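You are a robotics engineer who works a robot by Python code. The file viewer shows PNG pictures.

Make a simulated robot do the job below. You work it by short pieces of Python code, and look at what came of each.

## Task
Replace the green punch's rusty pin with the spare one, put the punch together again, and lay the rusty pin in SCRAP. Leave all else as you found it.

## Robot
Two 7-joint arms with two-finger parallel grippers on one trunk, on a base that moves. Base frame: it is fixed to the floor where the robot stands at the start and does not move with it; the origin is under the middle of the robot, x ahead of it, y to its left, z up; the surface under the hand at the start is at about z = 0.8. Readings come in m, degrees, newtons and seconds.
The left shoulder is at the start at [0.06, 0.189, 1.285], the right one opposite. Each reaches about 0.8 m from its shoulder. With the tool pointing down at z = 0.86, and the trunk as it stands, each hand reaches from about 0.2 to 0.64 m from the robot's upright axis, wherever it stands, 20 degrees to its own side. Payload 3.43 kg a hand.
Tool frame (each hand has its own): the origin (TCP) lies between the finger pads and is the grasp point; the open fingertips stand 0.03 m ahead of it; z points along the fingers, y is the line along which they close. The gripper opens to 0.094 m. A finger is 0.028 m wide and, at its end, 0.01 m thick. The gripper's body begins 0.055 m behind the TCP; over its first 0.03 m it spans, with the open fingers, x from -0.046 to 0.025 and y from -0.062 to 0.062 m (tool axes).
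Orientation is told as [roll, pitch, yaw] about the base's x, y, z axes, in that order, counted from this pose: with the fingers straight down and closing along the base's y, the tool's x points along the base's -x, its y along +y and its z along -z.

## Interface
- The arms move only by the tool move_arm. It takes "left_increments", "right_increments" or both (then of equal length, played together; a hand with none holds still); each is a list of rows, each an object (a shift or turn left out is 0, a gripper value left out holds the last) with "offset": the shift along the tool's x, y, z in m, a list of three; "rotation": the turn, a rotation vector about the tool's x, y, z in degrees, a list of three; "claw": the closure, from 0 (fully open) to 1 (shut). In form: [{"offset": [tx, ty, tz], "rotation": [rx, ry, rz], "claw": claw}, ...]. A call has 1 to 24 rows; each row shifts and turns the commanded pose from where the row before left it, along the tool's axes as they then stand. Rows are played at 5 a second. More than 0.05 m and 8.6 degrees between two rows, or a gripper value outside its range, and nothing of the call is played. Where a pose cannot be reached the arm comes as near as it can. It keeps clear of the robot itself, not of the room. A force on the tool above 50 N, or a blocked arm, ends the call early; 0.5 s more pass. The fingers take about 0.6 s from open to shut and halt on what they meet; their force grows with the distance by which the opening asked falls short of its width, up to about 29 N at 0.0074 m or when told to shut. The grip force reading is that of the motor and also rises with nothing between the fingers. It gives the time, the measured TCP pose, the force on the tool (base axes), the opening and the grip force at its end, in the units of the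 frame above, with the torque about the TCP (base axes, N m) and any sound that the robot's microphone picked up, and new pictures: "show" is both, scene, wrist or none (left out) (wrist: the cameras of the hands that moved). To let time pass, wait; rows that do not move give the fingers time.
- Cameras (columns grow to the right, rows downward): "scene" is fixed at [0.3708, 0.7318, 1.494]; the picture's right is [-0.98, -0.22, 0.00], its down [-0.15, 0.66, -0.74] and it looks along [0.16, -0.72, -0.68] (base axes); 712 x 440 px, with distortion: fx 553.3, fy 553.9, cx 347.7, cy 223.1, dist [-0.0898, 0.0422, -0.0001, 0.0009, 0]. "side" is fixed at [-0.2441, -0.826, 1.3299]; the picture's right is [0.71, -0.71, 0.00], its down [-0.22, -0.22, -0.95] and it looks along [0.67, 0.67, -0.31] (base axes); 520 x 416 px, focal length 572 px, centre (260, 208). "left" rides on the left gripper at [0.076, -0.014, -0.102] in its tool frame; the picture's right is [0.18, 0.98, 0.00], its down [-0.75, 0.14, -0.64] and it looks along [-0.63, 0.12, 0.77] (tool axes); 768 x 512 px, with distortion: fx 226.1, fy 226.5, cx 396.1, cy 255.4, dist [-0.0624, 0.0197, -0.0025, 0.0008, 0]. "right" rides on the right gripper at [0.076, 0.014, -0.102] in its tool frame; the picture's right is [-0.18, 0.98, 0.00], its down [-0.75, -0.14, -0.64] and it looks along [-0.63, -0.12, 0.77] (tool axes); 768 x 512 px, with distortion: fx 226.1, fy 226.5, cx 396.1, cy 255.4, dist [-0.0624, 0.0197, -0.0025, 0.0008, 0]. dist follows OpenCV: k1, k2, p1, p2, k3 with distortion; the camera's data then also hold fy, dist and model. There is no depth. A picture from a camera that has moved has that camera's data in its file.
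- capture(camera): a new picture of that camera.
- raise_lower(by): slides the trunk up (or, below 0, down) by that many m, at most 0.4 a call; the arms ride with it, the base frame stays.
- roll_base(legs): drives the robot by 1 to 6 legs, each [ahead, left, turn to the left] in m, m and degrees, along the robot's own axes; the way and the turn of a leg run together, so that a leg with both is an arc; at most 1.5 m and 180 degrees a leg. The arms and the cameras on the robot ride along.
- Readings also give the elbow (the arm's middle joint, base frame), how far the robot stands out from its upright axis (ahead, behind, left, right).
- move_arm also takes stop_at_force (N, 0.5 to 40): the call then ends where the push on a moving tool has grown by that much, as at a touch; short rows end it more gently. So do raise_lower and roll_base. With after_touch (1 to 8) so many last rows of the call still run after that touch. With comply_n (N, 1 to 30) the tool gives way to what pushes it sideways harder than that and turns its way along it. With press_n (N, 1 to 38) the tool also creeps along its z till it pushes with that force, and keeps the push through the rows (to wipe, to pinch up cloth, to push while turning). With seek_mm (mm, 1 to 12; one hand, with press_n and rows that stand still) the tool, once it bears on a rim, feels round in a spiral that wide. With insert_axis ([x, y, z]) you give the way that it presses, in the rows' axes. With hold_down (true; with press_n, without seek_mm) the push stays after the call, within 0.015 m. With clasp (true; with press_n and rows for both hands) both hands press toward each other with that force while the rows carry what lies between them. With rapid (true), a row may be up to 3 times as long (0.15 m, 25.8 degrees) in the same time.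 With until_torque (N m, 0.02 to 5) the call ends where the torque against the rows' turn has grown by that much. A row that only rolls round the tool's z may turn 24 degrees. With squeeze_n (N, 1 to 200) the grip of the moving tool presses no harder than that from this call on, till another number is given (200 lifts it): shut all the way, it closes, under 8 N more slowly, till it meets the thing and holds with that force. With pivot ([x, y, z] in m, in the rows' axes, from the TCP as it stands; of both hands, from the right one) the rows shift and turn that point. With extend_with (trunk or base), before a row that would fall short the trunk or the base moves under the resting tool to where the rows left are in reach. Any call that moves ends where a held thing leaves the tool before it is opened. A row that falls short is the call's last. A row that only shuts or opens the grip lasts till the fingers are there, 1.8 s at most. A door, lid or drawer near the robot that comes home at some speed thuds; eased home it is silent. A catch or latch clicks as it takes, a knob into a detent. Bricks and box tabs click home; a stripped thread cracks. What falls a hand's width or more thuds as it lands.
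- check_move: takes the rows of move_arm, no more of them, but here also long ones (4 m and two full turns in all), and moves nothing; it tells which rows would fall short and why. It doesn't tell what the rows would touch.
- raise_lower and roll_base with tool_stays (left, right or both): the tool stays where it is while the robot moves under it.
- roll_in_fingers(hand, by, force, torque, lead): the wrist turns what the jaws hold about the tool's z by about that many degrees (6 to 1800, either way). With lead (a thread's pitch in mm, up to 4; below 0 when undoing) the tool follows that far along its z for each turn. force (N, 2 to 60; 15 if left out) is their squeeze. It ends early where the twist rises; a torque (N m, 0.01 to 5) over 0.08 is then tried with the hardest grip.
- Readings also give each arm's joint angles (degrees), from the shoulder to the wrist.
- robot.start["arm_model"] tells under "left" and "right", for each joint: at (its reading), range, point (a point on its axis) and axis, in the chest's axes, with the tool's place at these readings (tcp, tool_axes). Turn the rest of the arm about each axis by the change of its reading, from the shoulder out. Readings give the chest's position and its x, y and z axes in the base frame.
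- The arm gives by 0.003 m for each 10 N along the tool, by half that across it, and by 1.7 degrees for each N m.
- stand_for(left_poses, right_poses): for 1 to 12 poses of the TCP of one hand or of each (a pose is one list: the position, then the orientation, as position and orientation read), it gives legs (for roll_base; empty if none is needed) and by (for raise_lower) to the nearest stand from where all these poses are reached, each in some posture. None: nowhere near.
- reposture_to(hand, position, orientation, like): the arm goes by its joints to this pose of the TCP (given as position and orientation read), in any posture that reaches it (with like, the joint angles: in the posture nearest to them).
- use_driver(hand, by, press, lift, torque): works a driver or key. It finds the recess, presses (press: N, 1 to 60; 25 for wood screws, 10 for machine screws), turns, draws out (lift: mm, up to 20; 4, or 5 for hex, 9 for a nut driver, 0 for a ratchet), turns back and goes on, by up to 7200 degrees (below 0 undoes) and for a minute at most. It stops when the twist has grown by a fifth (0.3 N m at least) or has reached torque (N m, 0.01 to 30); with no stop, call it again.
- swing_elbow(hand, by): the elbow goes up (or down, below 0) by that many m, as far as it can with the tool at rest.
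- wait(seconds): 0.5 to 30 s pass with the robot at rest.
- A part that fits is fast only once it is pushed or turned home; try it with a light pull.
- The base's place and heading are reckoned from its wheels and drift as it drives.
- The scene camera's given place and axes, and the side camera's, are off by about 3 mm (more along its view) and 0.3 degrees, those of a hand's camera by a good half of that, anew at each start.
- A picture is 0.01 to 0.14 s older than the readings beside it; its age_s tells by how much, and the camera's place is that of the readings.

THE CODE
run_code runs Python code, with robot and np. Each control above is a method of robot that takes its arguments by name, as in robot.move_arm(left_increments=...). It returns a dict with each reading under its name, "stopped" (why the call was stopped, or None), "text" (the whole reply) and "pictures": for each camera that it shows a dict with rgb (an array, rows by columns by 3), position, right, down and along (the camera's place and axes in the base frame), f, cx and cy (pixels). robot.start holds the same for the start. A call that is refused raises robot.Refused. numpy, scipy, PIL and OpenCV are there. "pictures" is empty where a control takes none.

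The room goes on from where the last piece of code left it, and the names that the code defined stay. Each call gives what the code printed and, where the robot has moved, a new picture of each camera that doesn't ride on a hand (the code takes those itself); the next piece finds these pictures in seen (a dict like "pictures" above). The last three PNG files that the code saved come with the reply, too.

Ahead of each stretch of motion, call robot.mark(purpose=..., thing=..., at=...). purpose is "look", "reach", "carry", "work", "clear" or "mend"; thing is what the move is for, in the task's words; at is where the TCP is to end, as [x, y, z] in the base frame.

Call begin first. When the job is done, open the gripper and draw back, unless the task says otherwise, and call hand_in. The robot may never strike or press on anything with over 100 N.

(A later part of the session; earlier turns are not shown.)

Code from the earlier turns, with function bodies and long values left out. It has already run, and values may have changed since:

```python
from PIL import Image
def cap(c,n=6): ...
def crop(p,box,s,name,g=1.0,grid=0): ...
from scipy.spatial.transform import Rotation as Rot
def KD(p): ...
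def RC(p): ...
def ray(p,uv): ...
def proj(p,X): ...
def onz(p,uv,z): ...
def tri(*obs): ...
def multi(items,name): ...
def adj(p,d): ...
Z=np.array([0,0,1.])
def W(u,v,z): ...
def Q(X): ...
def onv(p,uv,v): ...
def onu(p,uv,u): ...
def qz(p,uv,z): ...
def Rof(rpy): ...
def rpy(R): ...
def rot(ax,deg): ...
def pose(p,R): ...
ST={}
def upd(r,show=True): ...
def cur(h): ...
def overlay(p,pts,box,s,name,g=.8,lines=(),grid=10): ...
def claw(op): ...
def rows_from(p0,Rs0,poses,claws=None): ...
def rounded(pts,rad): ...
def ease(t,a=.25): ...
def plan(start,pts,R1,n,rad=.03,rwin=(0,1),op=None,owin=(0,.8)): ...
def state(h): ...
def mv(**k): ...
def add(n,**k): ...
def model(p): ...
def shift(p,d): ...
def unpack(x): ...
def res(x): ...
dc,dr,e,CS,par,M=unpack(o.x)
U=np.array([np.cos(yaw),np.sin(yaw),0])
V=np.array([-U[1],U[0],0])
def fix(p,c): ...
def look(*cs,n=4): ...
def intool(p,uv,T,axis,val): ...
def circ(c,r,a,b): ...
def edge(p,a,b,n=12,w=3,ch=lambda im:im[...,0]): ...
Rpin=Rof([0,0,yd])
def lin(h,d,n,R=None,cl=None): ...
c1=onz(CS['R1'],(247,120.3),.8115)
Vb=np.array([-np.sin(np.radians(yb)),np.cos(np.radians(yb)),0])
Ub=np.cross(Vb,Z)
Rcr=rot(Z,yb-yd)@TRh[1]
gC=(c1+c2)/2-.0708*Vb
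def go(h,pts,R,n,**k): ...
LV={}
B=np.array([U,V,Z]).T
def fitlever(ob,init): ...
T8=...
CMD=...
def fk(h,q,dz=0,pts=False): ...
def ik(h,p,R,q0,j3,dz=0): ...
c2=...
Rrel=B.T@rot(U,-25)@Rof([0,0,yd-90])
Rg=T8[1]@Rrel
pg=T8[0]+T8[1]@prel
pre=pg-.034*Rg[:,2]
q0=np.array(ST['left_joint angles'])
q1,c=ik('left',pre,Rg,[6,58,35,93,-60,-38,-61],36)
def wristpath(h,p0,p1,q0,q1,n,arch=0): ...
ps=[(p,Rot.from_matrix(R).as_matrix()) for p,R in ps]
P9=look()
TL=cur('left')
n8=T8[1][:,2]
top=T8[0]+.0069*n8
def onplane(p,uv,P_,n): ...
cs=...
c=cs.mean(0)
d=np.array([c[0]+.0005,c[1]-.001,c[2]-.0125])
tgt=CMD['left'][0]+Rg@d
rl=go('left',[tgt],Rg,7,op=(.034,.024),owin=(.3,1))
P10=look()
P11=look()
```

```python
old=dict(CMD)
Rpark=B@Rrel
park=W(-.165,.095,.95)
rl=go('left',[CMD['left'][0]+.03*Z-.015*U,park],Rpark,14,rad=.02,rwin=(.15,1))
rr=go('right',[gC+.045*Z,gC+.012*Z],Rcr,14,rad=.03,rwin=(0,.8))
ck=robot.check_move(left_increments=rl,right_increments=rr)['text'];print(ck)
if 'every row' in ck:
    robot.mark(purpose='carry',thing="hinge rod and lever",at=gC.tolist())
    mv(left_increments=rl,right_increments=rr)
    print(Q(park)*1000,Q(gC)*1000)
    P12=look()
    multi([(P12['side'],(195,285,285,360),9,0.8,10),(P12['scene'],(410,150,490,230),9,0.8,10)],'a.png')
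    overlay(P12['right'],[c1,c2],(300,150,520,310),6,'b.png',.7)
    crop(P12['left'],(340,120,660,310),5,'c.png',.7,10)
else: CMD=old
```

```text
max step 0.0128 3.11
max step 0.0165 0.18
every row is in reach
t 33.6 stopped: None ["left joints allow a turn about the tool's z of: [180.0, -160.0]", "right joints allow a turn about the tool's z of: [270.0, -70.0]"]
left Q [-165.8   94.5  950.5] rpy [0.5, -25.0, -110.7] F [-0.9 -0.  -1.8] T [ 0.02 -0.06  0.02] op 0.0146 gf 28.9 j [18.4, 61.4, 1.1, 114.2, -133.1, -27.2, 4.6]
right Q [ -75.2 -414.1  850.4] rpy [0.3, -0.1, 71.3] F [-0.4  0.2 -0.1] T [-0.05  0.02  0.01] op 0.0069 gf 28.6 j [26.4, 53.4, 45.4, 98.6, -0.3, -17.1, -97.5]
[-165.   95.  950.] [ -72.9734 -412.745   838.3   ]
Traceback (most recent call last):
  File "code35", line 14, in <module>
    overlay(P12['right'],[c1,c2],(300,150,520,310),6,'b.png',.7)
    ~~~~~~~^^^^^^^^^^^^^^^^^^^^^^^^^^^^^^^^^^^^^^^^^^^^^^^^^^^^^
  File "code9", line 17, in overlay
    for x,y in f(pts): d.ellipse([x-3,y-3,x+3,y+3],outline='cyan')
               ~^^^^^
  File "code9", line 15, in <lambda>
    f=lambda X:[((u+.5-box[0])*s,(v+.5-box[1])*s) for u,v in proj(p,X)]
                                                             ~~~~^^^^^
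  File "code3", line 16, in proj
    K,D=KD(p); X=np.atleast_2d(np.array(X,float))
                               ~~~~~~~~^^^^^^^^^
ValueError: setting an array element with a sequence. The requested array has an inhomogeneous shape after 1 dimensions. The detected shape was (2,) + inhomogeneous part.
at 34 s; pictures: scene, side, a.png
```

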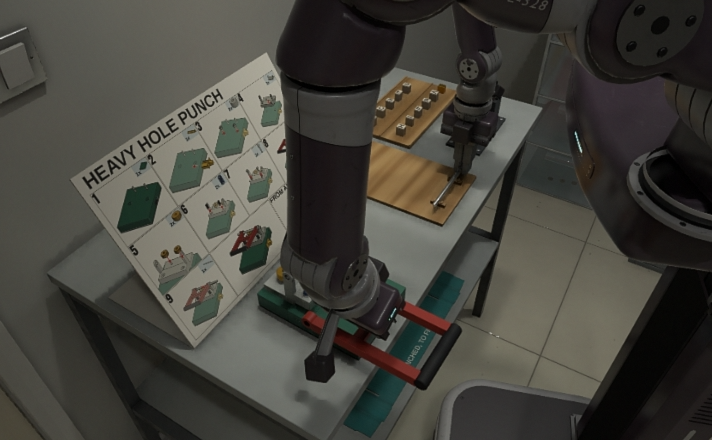

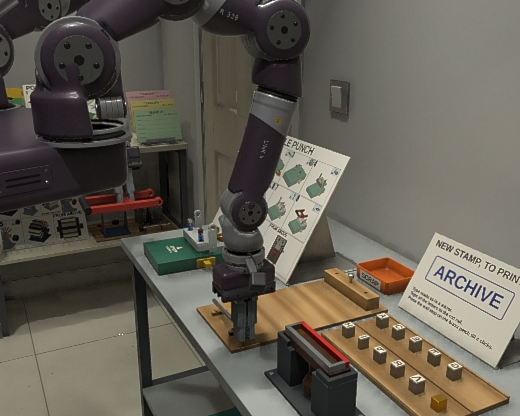

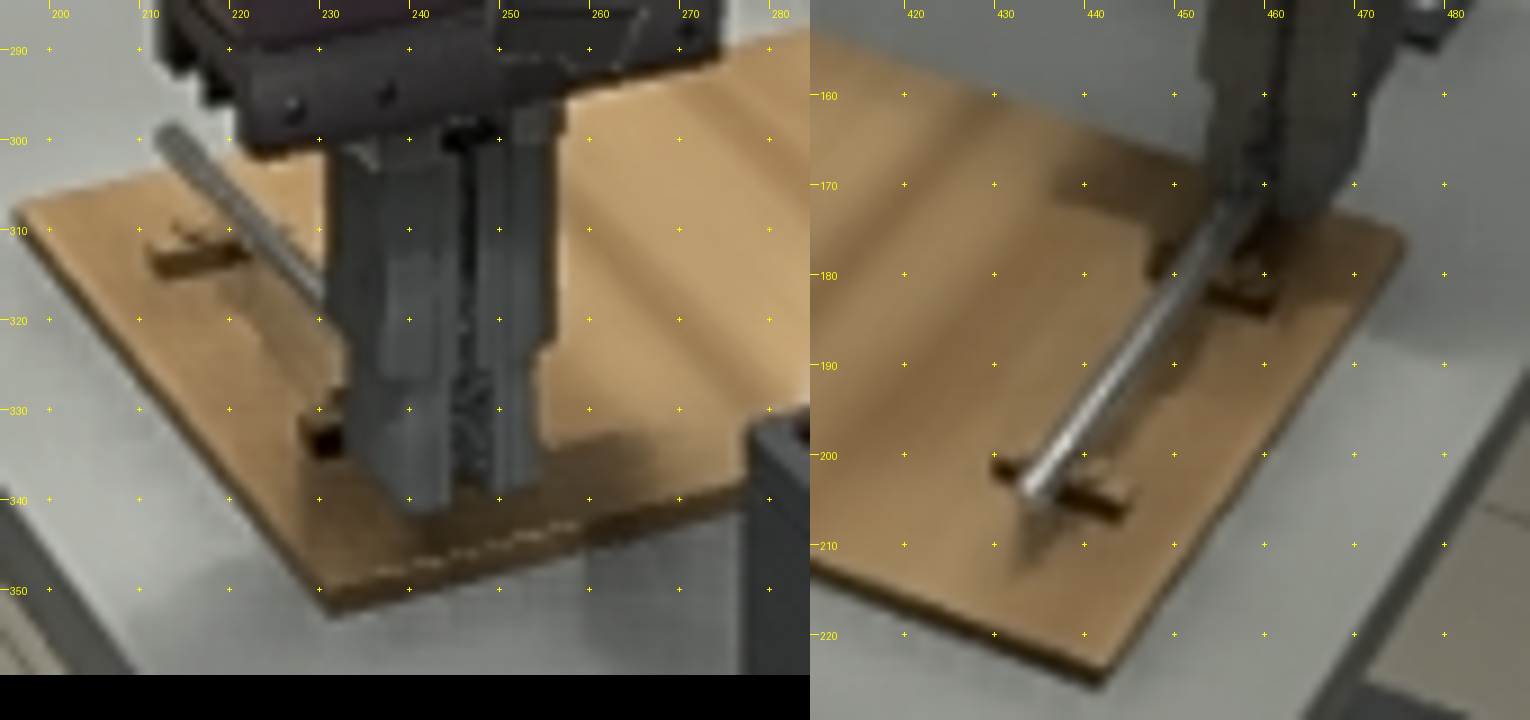

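```python
cr1=onz(CS['R1'],(247,120.3),.8115);cr2=onz(CS['R1'],(307.9,128.3),.8115)
tip,e_=tri((P12['side'],(213,299.5)),(P12['scene'],(433.8,204.7)));print(tip,e_,((tip-cr2)@Ub,(tip-cr2)@Vb))
print('tcp vs cradle',(cur('right')[0]-cr1)@Ub)
print(proj(P12['side'],[cr1,cr2]),proj(P12['scene'],[cr1,cr2]))
overlay(P12['right'],[cr1,cr2,cr1+.015*Ub,cr1-.015*Ub,cr2+.015*Ub,cr2-.015*Ub,M['boardFR']],(300,150,520,310),6,'b.png',.7)
crop(P12['left'],(420,160,620,290),8,'c.png',.7,10)
```

```text
[ 0.3947 -0.0628  0.8249] [array([ 0., -0.]), array([0., 0.])] (np.float64(-0.0023134480113610146), np.float64(0.025663739021974535))
tcp vs cradle -0.0021006190905822177
[[236.78   330.6487]
 [219.4802 311.1899]] [[454.3753 179.8286]
 [437.6643 202.1157]]
at 34 s; pictures: b.png, c.png
```

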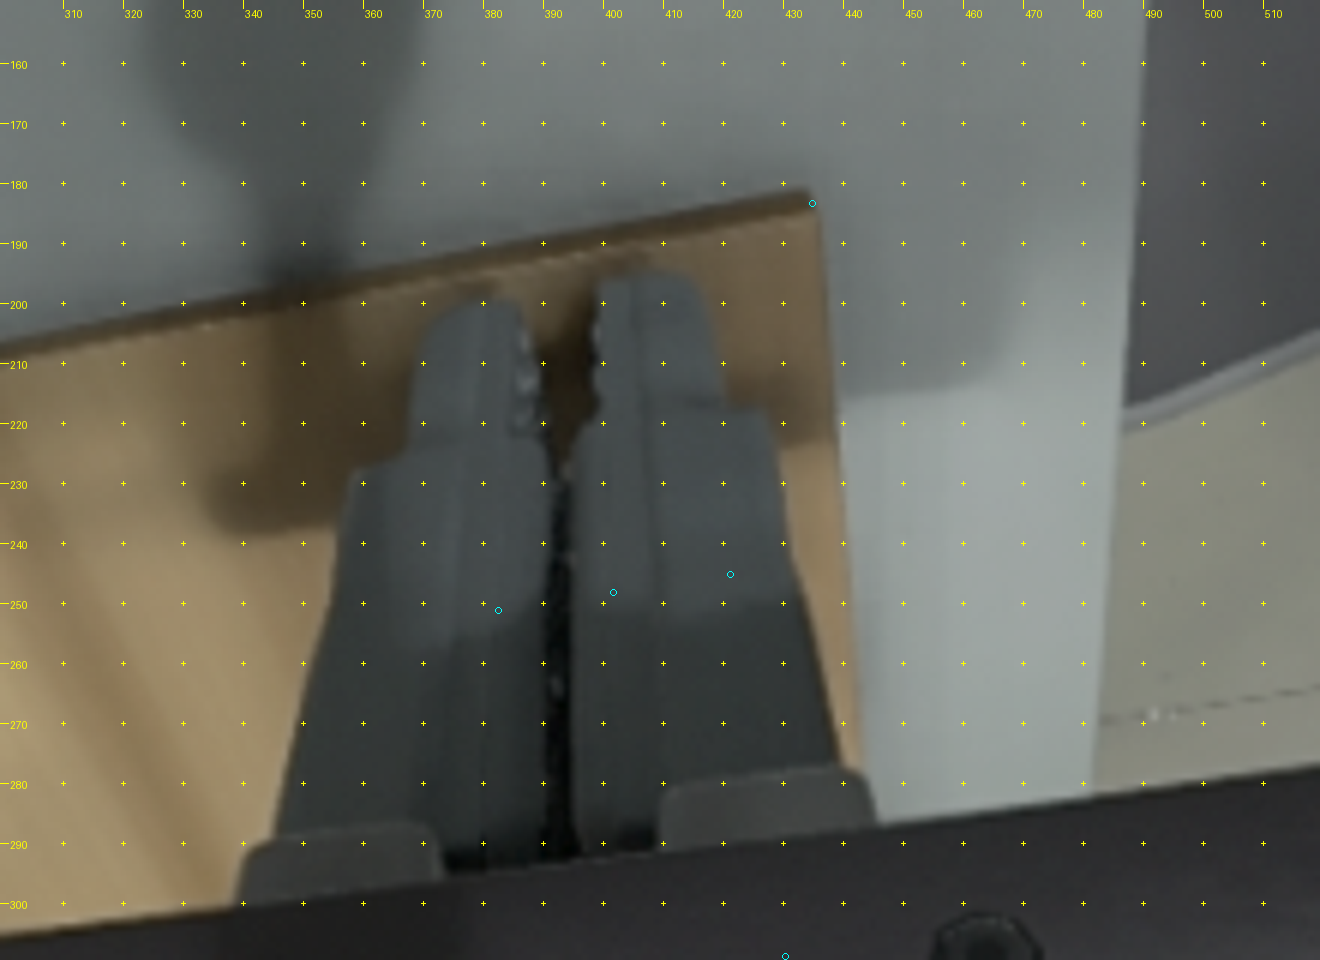

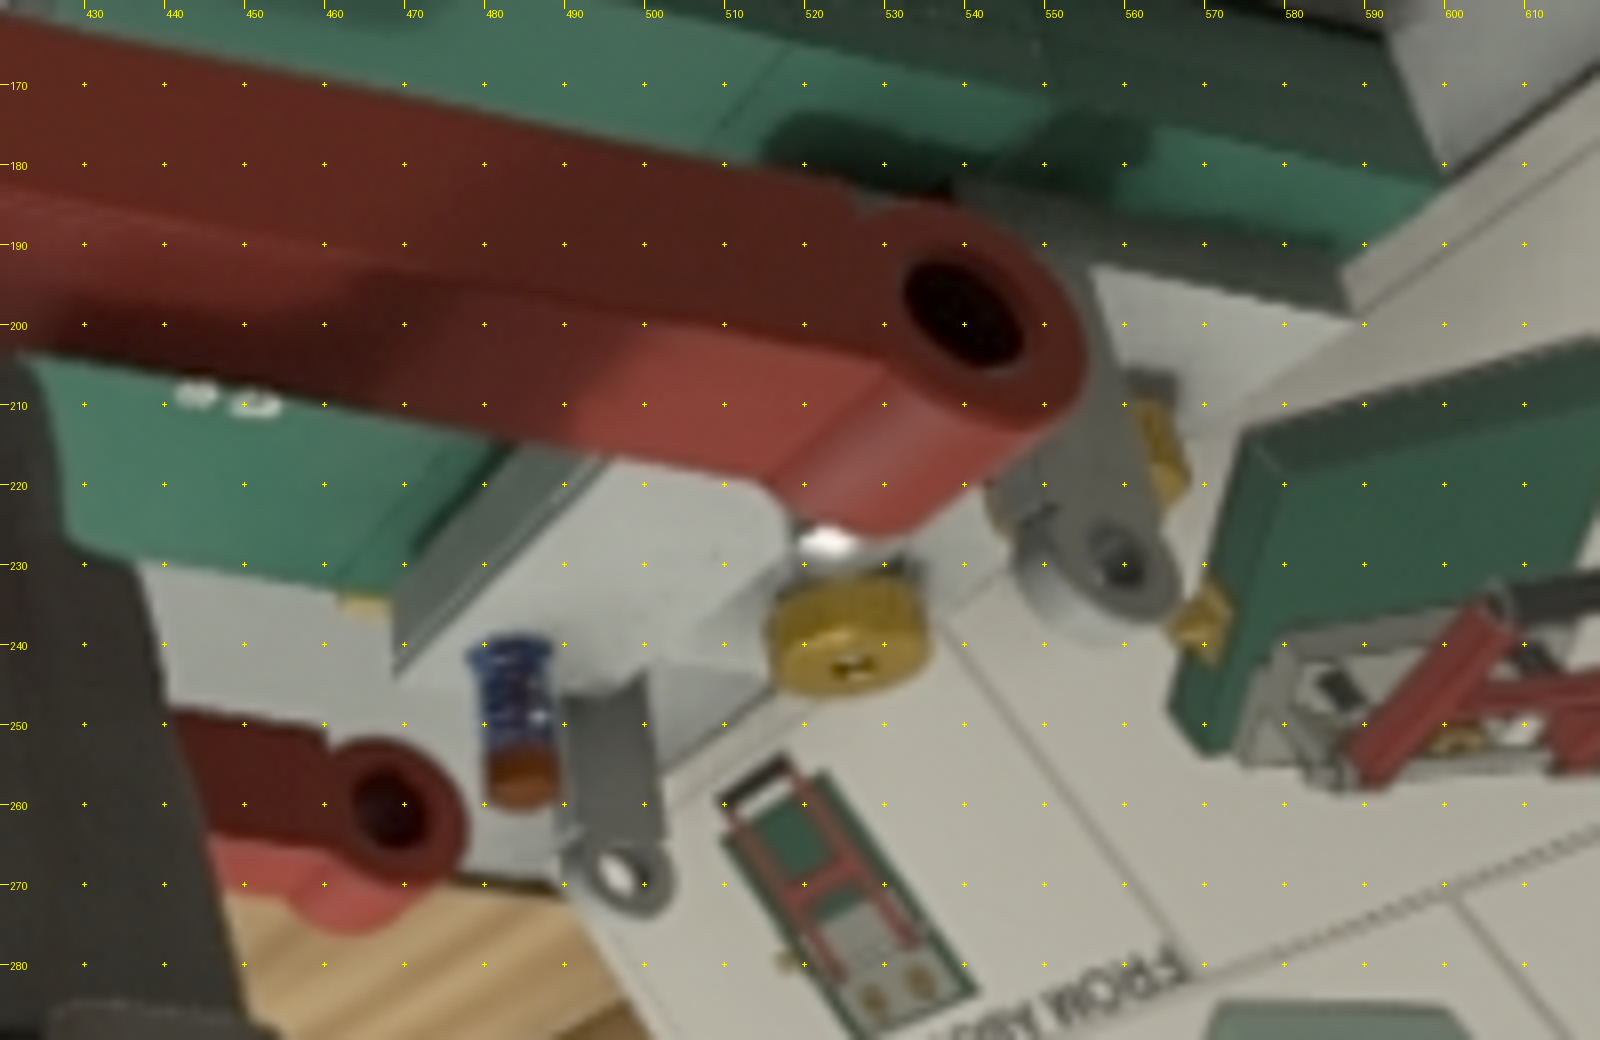

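```python
print(Q(tri((P12['left'],(484.7,257.7)),(P12['side'],(200,229)))[0])*1000, onv(P12['left'],(484.7,257.7),-.04))
gC2=gC+.0012*Ub+.0005*Z
robot.mark(purpose='carry',thing="hinge rod",at=gC2.tolist())
mv(right_increments=go('right',[gC2],Rcr,4),stop_at_force=5)
if ST['stopped']: CMD['right']=cur('right')
TRc=CMD['right'];TRcm=cur('right')
P13=look()
multi([(P13['side'],(195,285,285,360),9,0.8,10),(P13['scene'],(410,150,490,230),9,0.8,10)],'a.png')
```

```text
[-25.6276 -39.8272 880.7529] [-26.5265 -40.     879.704 ]
max step 0.0039 0.0
t 34.7 stopped: None ["right joints allow a turn about the tool's z of: [270.0, -70.0]"]
left Q [-165.9   94.4  950.4] rpy [0.5, -25.0, -110.7] F [ 0.2  0.1 -1.6] T [ 0.   -0.04  0.  ] op 0.0146 gf 29.2 j [18.4, 61.4, 1.1, 114.2, -133.0, -27.1, 4.6]
right Q [ -72.9 -414.6  840.4] rpy [0.3, -0.2, 71.3] F [-0.3 -0.7  3.2] T [ 0.08 -0.01 -0.03] op 0.0069 gf 29.3 j [26.6, 55.3, 45.3, 96.8, -1.2, -17.2, -96.8]
at 35 s; pictures: scene, side, a.png
```

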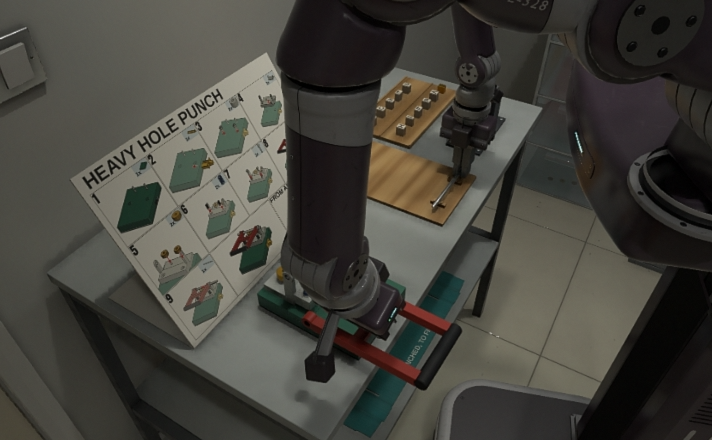

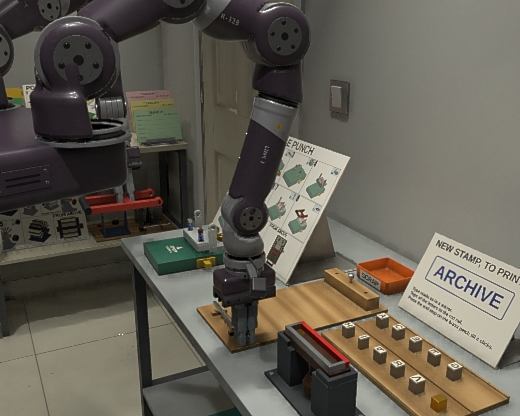

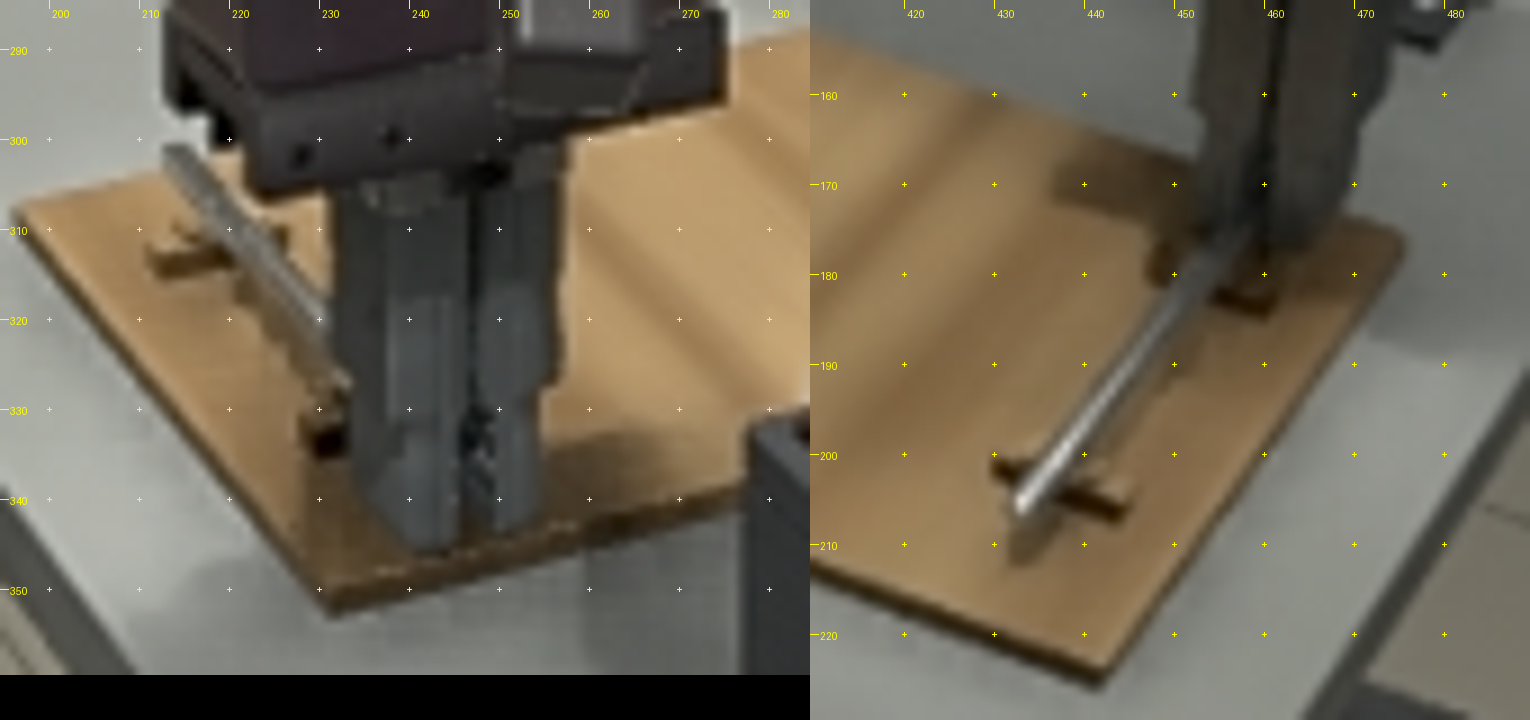

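```python
Rp=rot(V,-20)@Rpin
def pinTCP(E,R=Rp): return E+.003*R[:,0]-.030*R[:,2]
gP=pinTCP(W(-.025,-.04,.874))
old=dict(CMD)
r0=[{'claw':claw(.022)},{}]
rr=go('right',[TRc[0]+.06*Z,gP+.06*Z-.03*V-.01*U,gP+.03*Z],Rp,19,rad=[.04,.025],rwin=(.1,.9),op=(.022,.03))
ck=robot.check_move(right_increments=r0+rr)['text'];print(ck)
if 'every row' in ck:
    robot.mark(purpose='clear',thing="hinge rod",at=TRc[0].tolist())
    mv(right_increments=r0[:1])
    robot.mark(purpose='reach',thing="rusty pin",at=gP.tolist())
    mv(right_increments=rr)
    print(Q(CMD['right'][0])*1000,rpy(Rp))
    P14=look()
    multi([(P14['side'],(195,285,285,360),9,0.8,10),(P14['scene'],(410,150,490,230),9,0.8,10)],'a.png')
    pl_=[circ(W(-.025,-.04,z),r,U,V) for z,r in[(.853,.007),(.872,.006),(.8805,.006)]]
    overlay(P14['right'],[],(330,150,470,260),10,'b.png',.7,pl_)
    overlay(P14['left'],[],(440,210,560,305),11,'c.png',.7,pl_)
else: CMD=old
```

```text
max step 0.0305 8.22
every row is in reach
t 35.7 stopped: None ["right joints allow a turn about the tool's z of: [270.0, -70.0]"]
left Q [-165.5   94.2  950.4] rpy [0.5, -25.0, -110.7] F [-0.2 -0.7 -0.7] T [ 0.04 -0.    0.  ] op 0.0146 gf 29.3 j [18.4, 61.4, 1.1, 114.2, -133.0, -27.1, 4.6]
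right Q [ -73.  -414.5  842. ] rpy [0.5, -0.2, 71.2] F [ 0.3  0.2 -0.3] T [ 0.   -0.01 -0.01] op 0.0218 gf 0.0 j [26.6, 55.2, 45.3, 96.9, -0.7, -17.0, -97.2]
t 40.0 stopped: None ["right joints allow a turn about the tool's z of: [260.0, -130.0]"]
left Q [-165.1   94.2  951. ] rpy [0.5, -25.0, -110.9] F [ 0.2 -0.5 -1.5] T [ 0.06 -0.04  0.  ] op 0.0146 gf 28.9 j [18.3, 61.3, 1.2, 114.3, -132.6, -27.0, 4.3]
right Q [-39.7 -41.7 930.7] rpy [0.1, -20.0, -20.8] F [-0.6  0.3 -0.5] T [ 0.01 -0.03 -0.03] op 0.0308 gf 0.1 j [-40.2, 65.7, 1.8, 99.7, 97.8, -17.5, -38.8]
[-38.0797 -40.     931.1647] [ -0.    -20.    -20.685]
at 40 s; pictures: scene, side, a.png, b.png, c.png
```

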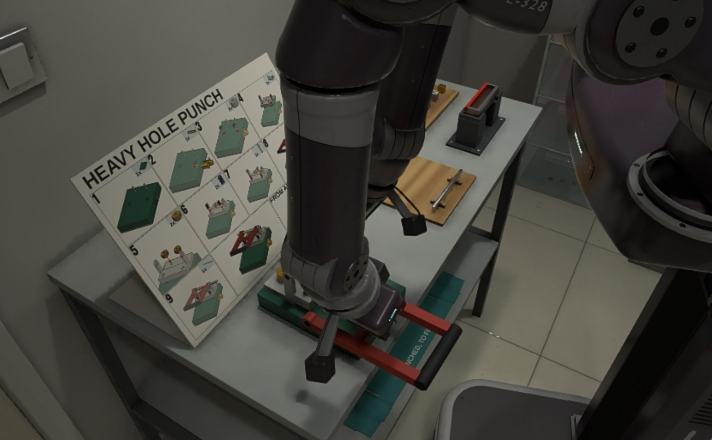

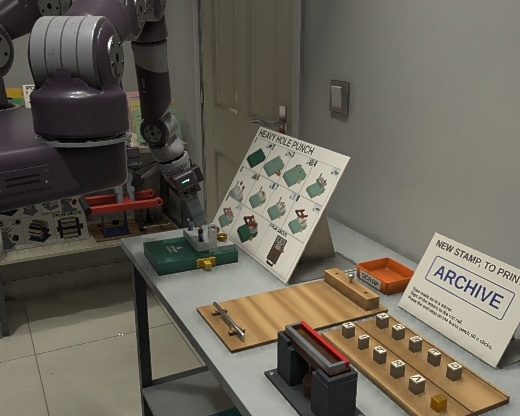

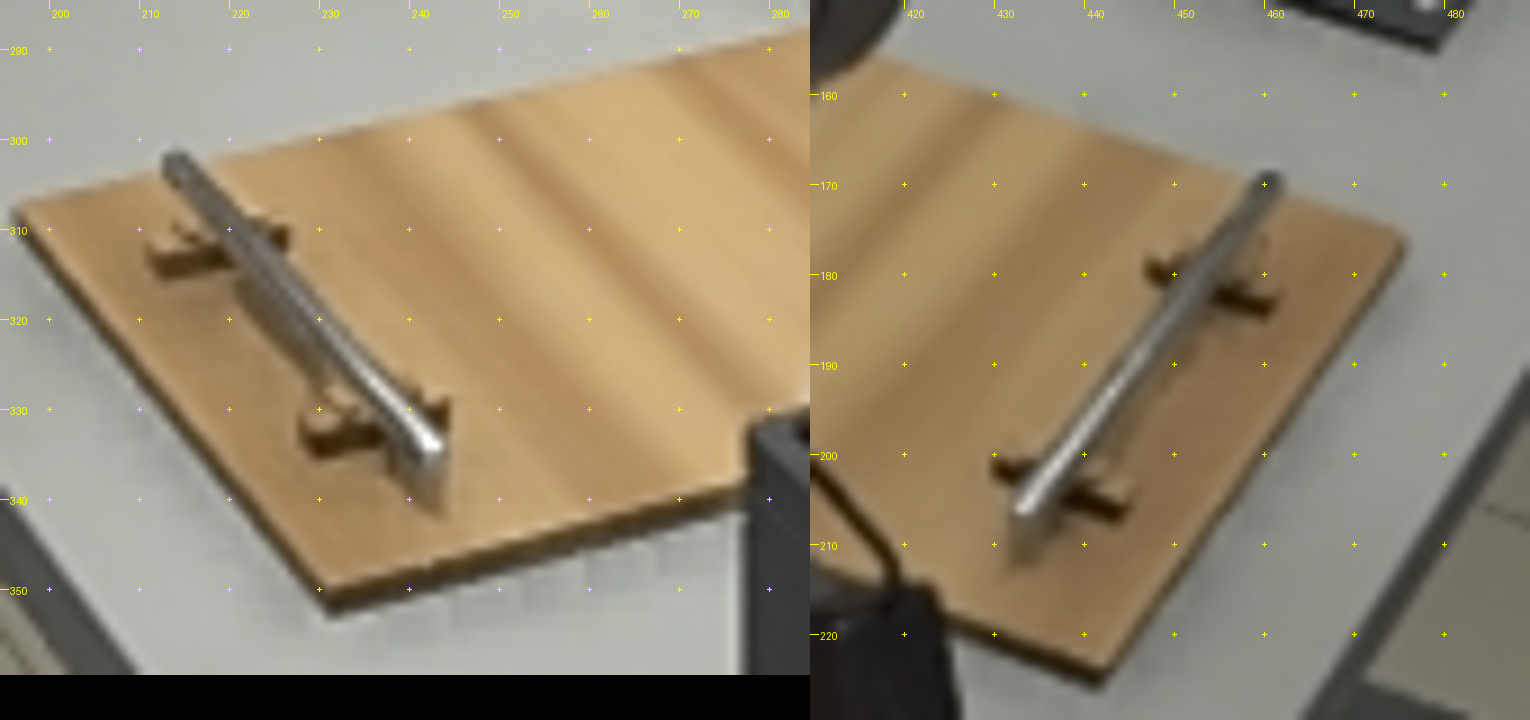

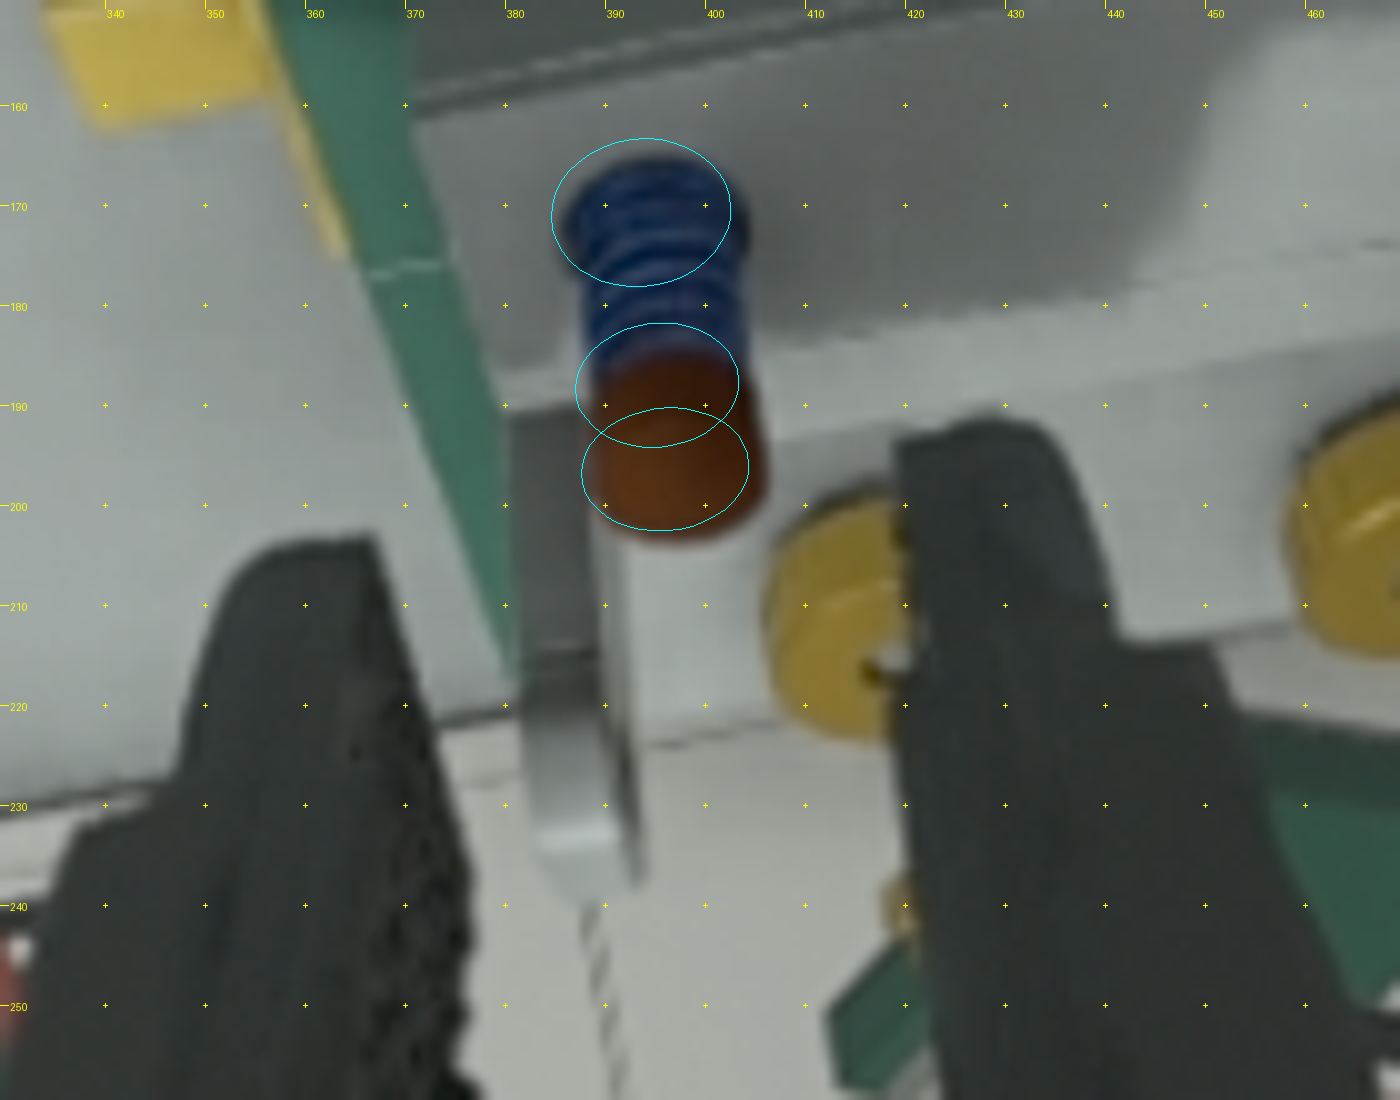

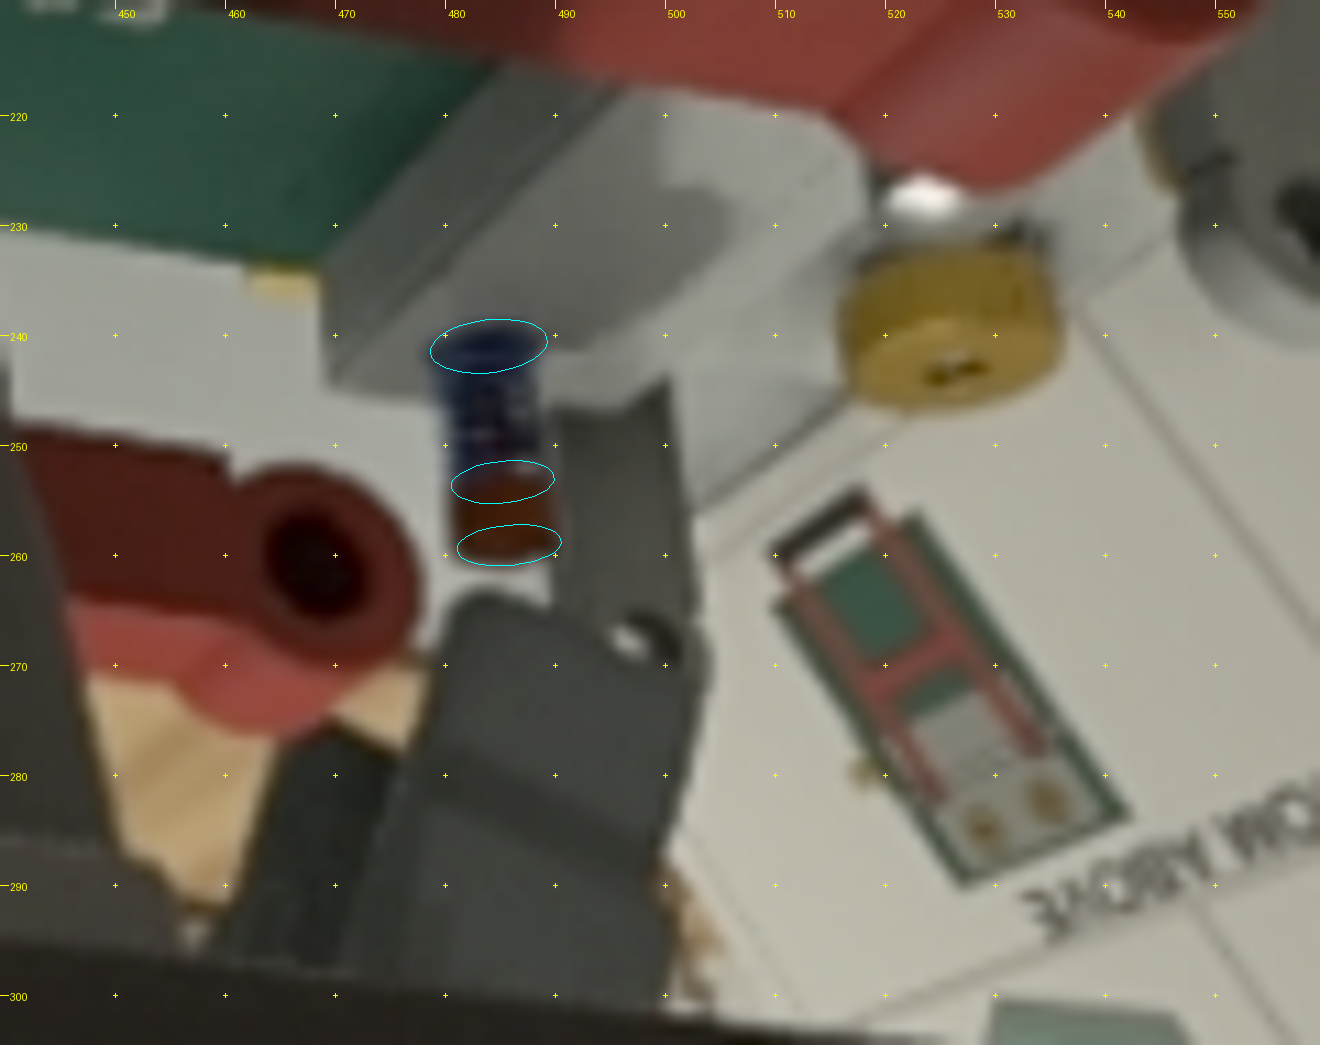

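```python
def fingers(h,T=None):
    p,R=T or cur(h);w=ST[h+'_opening']/2;L_=[]
    for s in(-1,1):
        L_.append([p+R@[x,s*w,z] for x,z in[(.014,0),(.014,.03),(-.014,.03),(-.014,0)]])
        L_.append([p+R@[x,s*(w+.01),z] for x,z in[(.014,0.008),(.014,.027),(-.014,.027),(-.014,0.008)]])
    return L_
def side_by(names,out):
    ims=[Image.open(n).copy() for n in names];o=Image.new('RGB',(sum(i.width for i in ims),max(i.height for i in ims)));x=0
    for i in ims:o.paste(i,(x,0));x+=i.width
    o.save(out)
overlay(P14['left'],[],(450,230,520,300),11,'/tmp/1.bmp',.7,pl_+fingers('right'))
overlay(P14['side'],[],(175,195,225,250),14,'/tmp/2.bmp',.7,pl_+fingers('right'))
side_by(['/tmp/1.bmp','/tmp/2.bmp'],'a.png')
print(qz(P14['right'],(397.5,197.7),.8805),qz(P14['right'],(395.2,172.6),.853))
```

```text
[-23.6959 -39.148  880.5   ] [-23.2355 -39.0604 853.    ]
at 40 s; pictures: a.png
```

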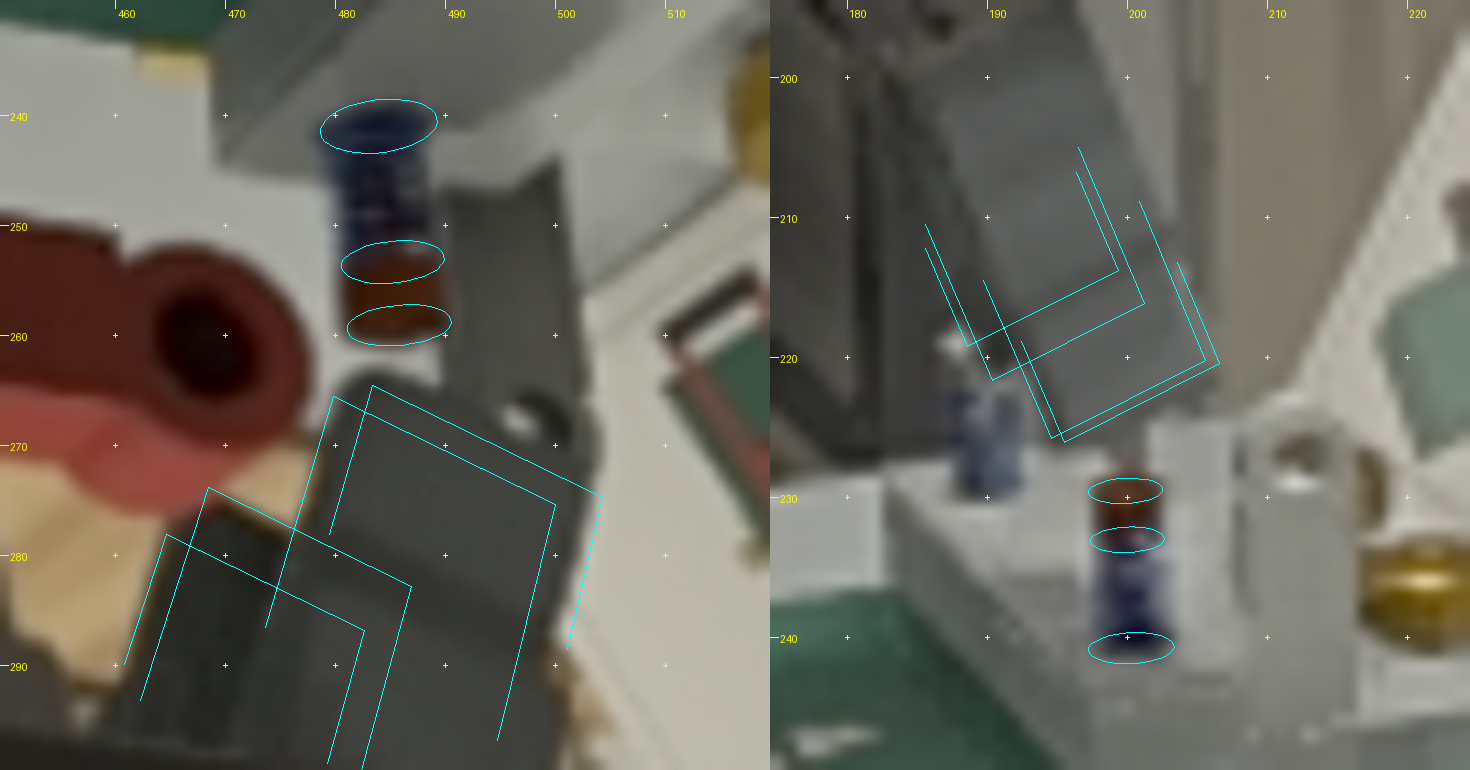

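```python
tg=CMD['right'][0]+.0012*U+.0016*V-.0285*Z
mv(right_increments=go('right',[tg],Rp,6,op=(.03,.021))+[{}])
P15=look()
overlay(P15['left'],[],(450,220,520,290),11,'/tmp/1.bmp',.7,pl_)
overlay(P15['side'],[],(175,200,225,255),14,'/tmp/2.bmp',.7,pl_+fingers('right'))
side_by(['/tmp/1.bmp','/tmp/2.bmp'],'a.png')
overlay(P15['right'],[],(340,160,460,260),10,'b.png',.7,pl_)
```

```text
max step 0.0063 0.0
t 41.4 stopped: None ["right joints allow a turn about the tool's z of: [260.0, -130.0]"]
left Q [-165.    94.3  951. ] rpy [0.5, -25.0, -110.9] F [-0.2 -0.3 -1.6] T [ 0.02 -0.03  0.01] op 0.0146 gf 29.0 j [18.3, 61.3, 1.2, 114.3, -132.6, -27.0, 4.3]
right Q [-38.2 -38.6 902.7] rpy [-0.2, -19.9, -20.8] F [ 0.1 -0.4  0.6] T [-0.01  0.02  0.04] op 0.0213 gf 0.0 j [-40.3, 70.6, 2.2, 95.0, 97.0, -17.5, -37.8]
at 41 s; pictures: scene, side, a.png, b.png
```

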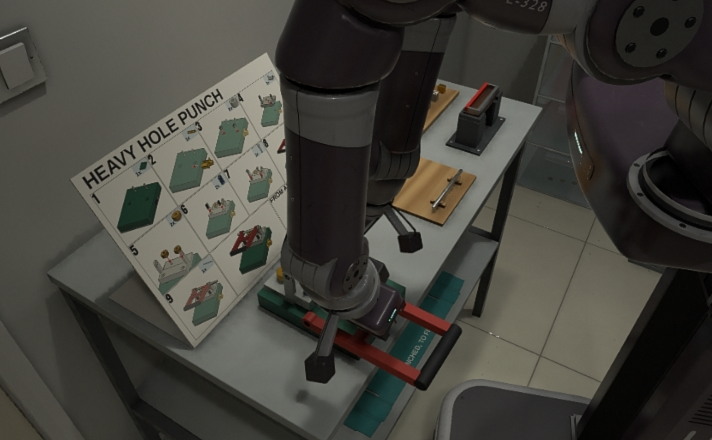

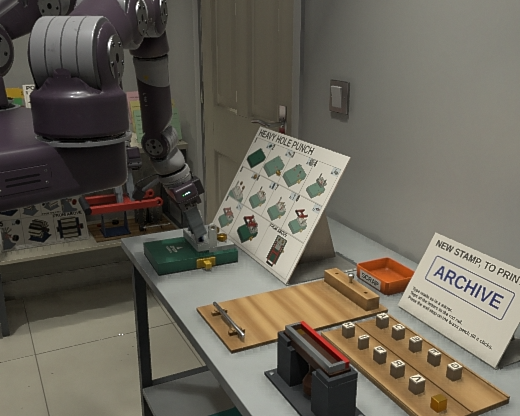

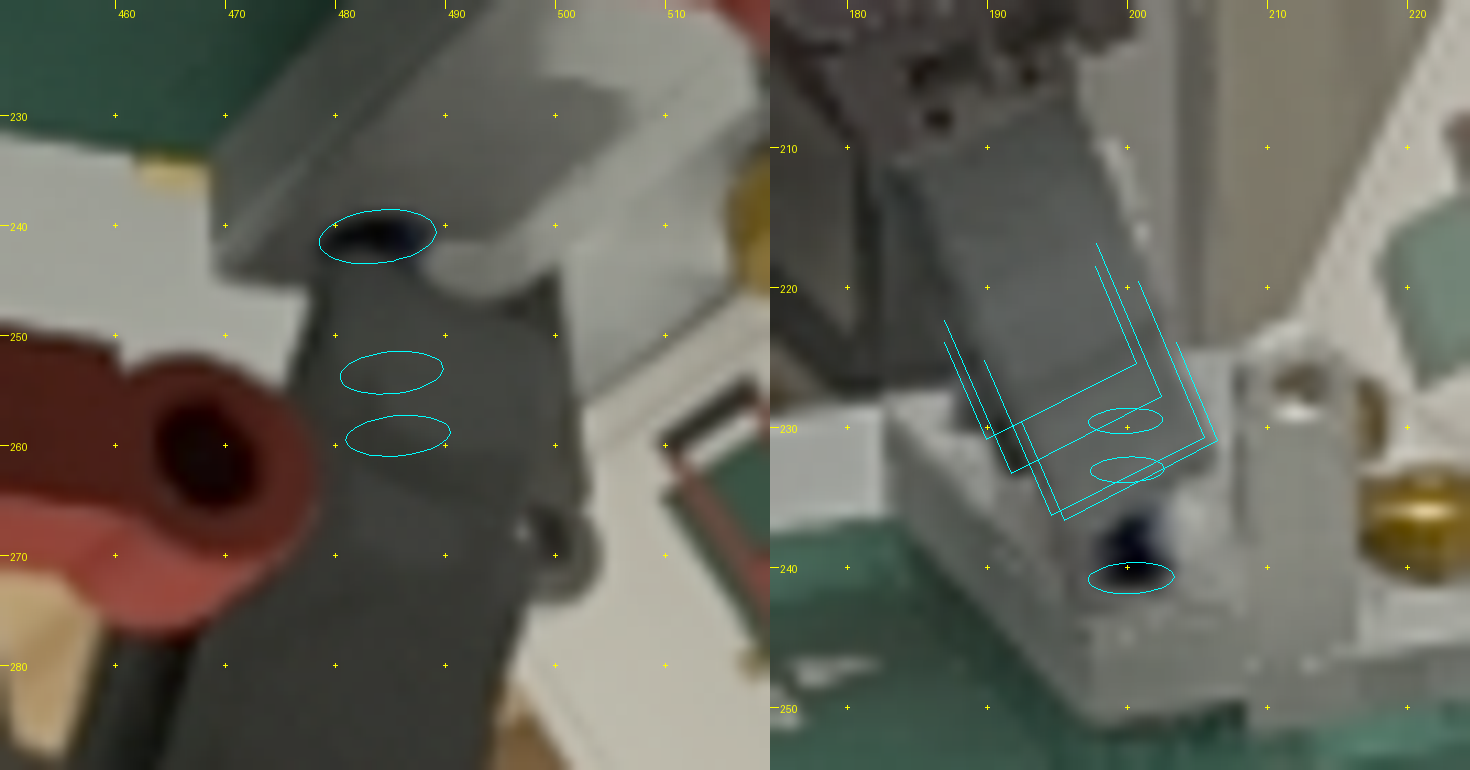

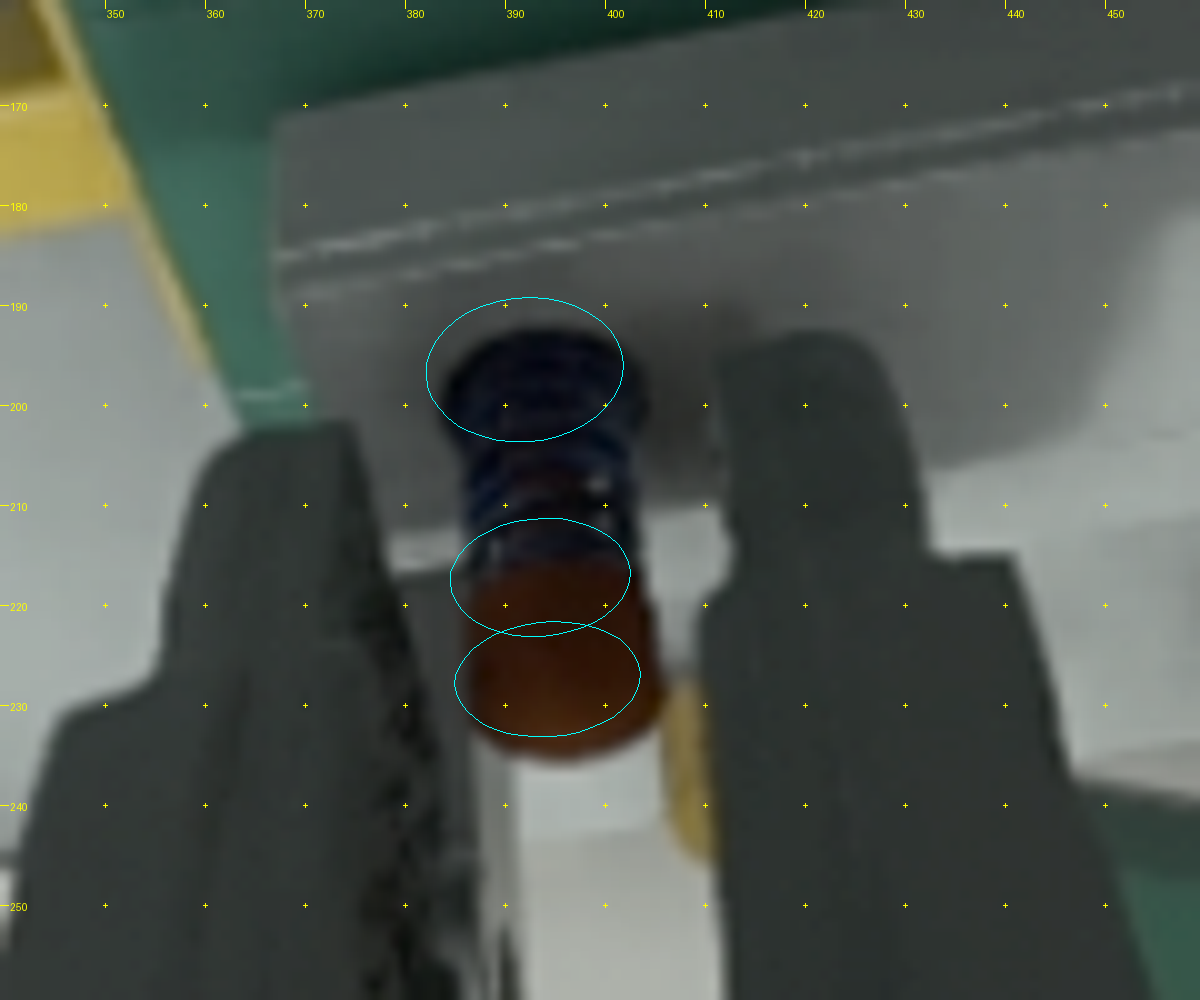

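```python
TR=cur('right');h=intool(P15['right'],(396,230.3),TR,2,.022);print(h,intool(P15['right'],(374.8,201.7),TR,2,.03),intool(P15['right'],(411,194.5),TR,2,.03))
dy=(h[1]-.7)/1000
mv(right_increments=lin('right',[0,dy,.0018],1,cl=claw(.016))+[{'claw':1},{},{}])
TPin=CMD['right'];TPinm=cur('right');P16=look()
robot.mark(purpose='work',thing="rusty pin",at=(TPin[0]+.06*Z).tolist())
mv(right_increments=lin('right',[0,0,.02],5),stop_at_force=18)
P17=look();T17=cur('right')
multi([(P17['left'],(450,220,520,290),11,0.7,10),(P17['side'],(175,200,225,255),14,0.7,10)],'a.png')
multi([(P16['right'],(360,160,440,260),10,0.6,10),(P17['right'],(360,160,440,260),10,0.6,10)],'b.png')
```

```text
[-4.853 -0.159 22.   ] [ 13.068  -10.0773  30.    ] [13.5691 12.566  30.    ]
t 42.3 stopped: None ["right joints allow a turn about the tool's z of: [260.0, -130.0]"]
left Q [-165.    94.3  951. ] rpy [0.5, -25.0, -110.9] F [ 0.4 -0.1 -1.5] T [ 0.   -0.04 -0.01] op 0.0146 gf 29.3 j [18.3, 61.3, 1.2, 114.3, -132.6, -27.0, 4.3]
right Q [-38.6 -39.1 904.8] rpy [0.1, -20.2, -20.9] F [ 1.   0.3 -0.1] T [-0.01 -0.01 -0.02] op 0.0113 gf 29.5 j [-40.4, 69.9, 3.1, 95.1, 94.9, -17.7, -35.5]
t 43.7 stopped: None ["right joints allow a turn about the tool's z of: [260.0, -130.0]"]
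left Q [-165.1   94.3  951. ] rpy [0.5, -25.0, -110.9] F [-0.2  0.7 -1.6] T [ 0.04 -0.08  0.  ] op 0.0146 gf 28.9 j [18.3, 61.3, 1.2, 114.3, -132.7, -27.0, 4.3]
right Q [-37.7 -38.6 924.2] rpy [0.1, -20.2, -20.9] F [-0.5  0.   0.4] T [-0.03  0.02  0.  ] op 0.0113 gf 29.1 j [-40.3, 66.9, 2.0, 98.3, 97.9, -17.7, -38.7]
at 44 s; pictures: scene, side, a.png, b.png
```

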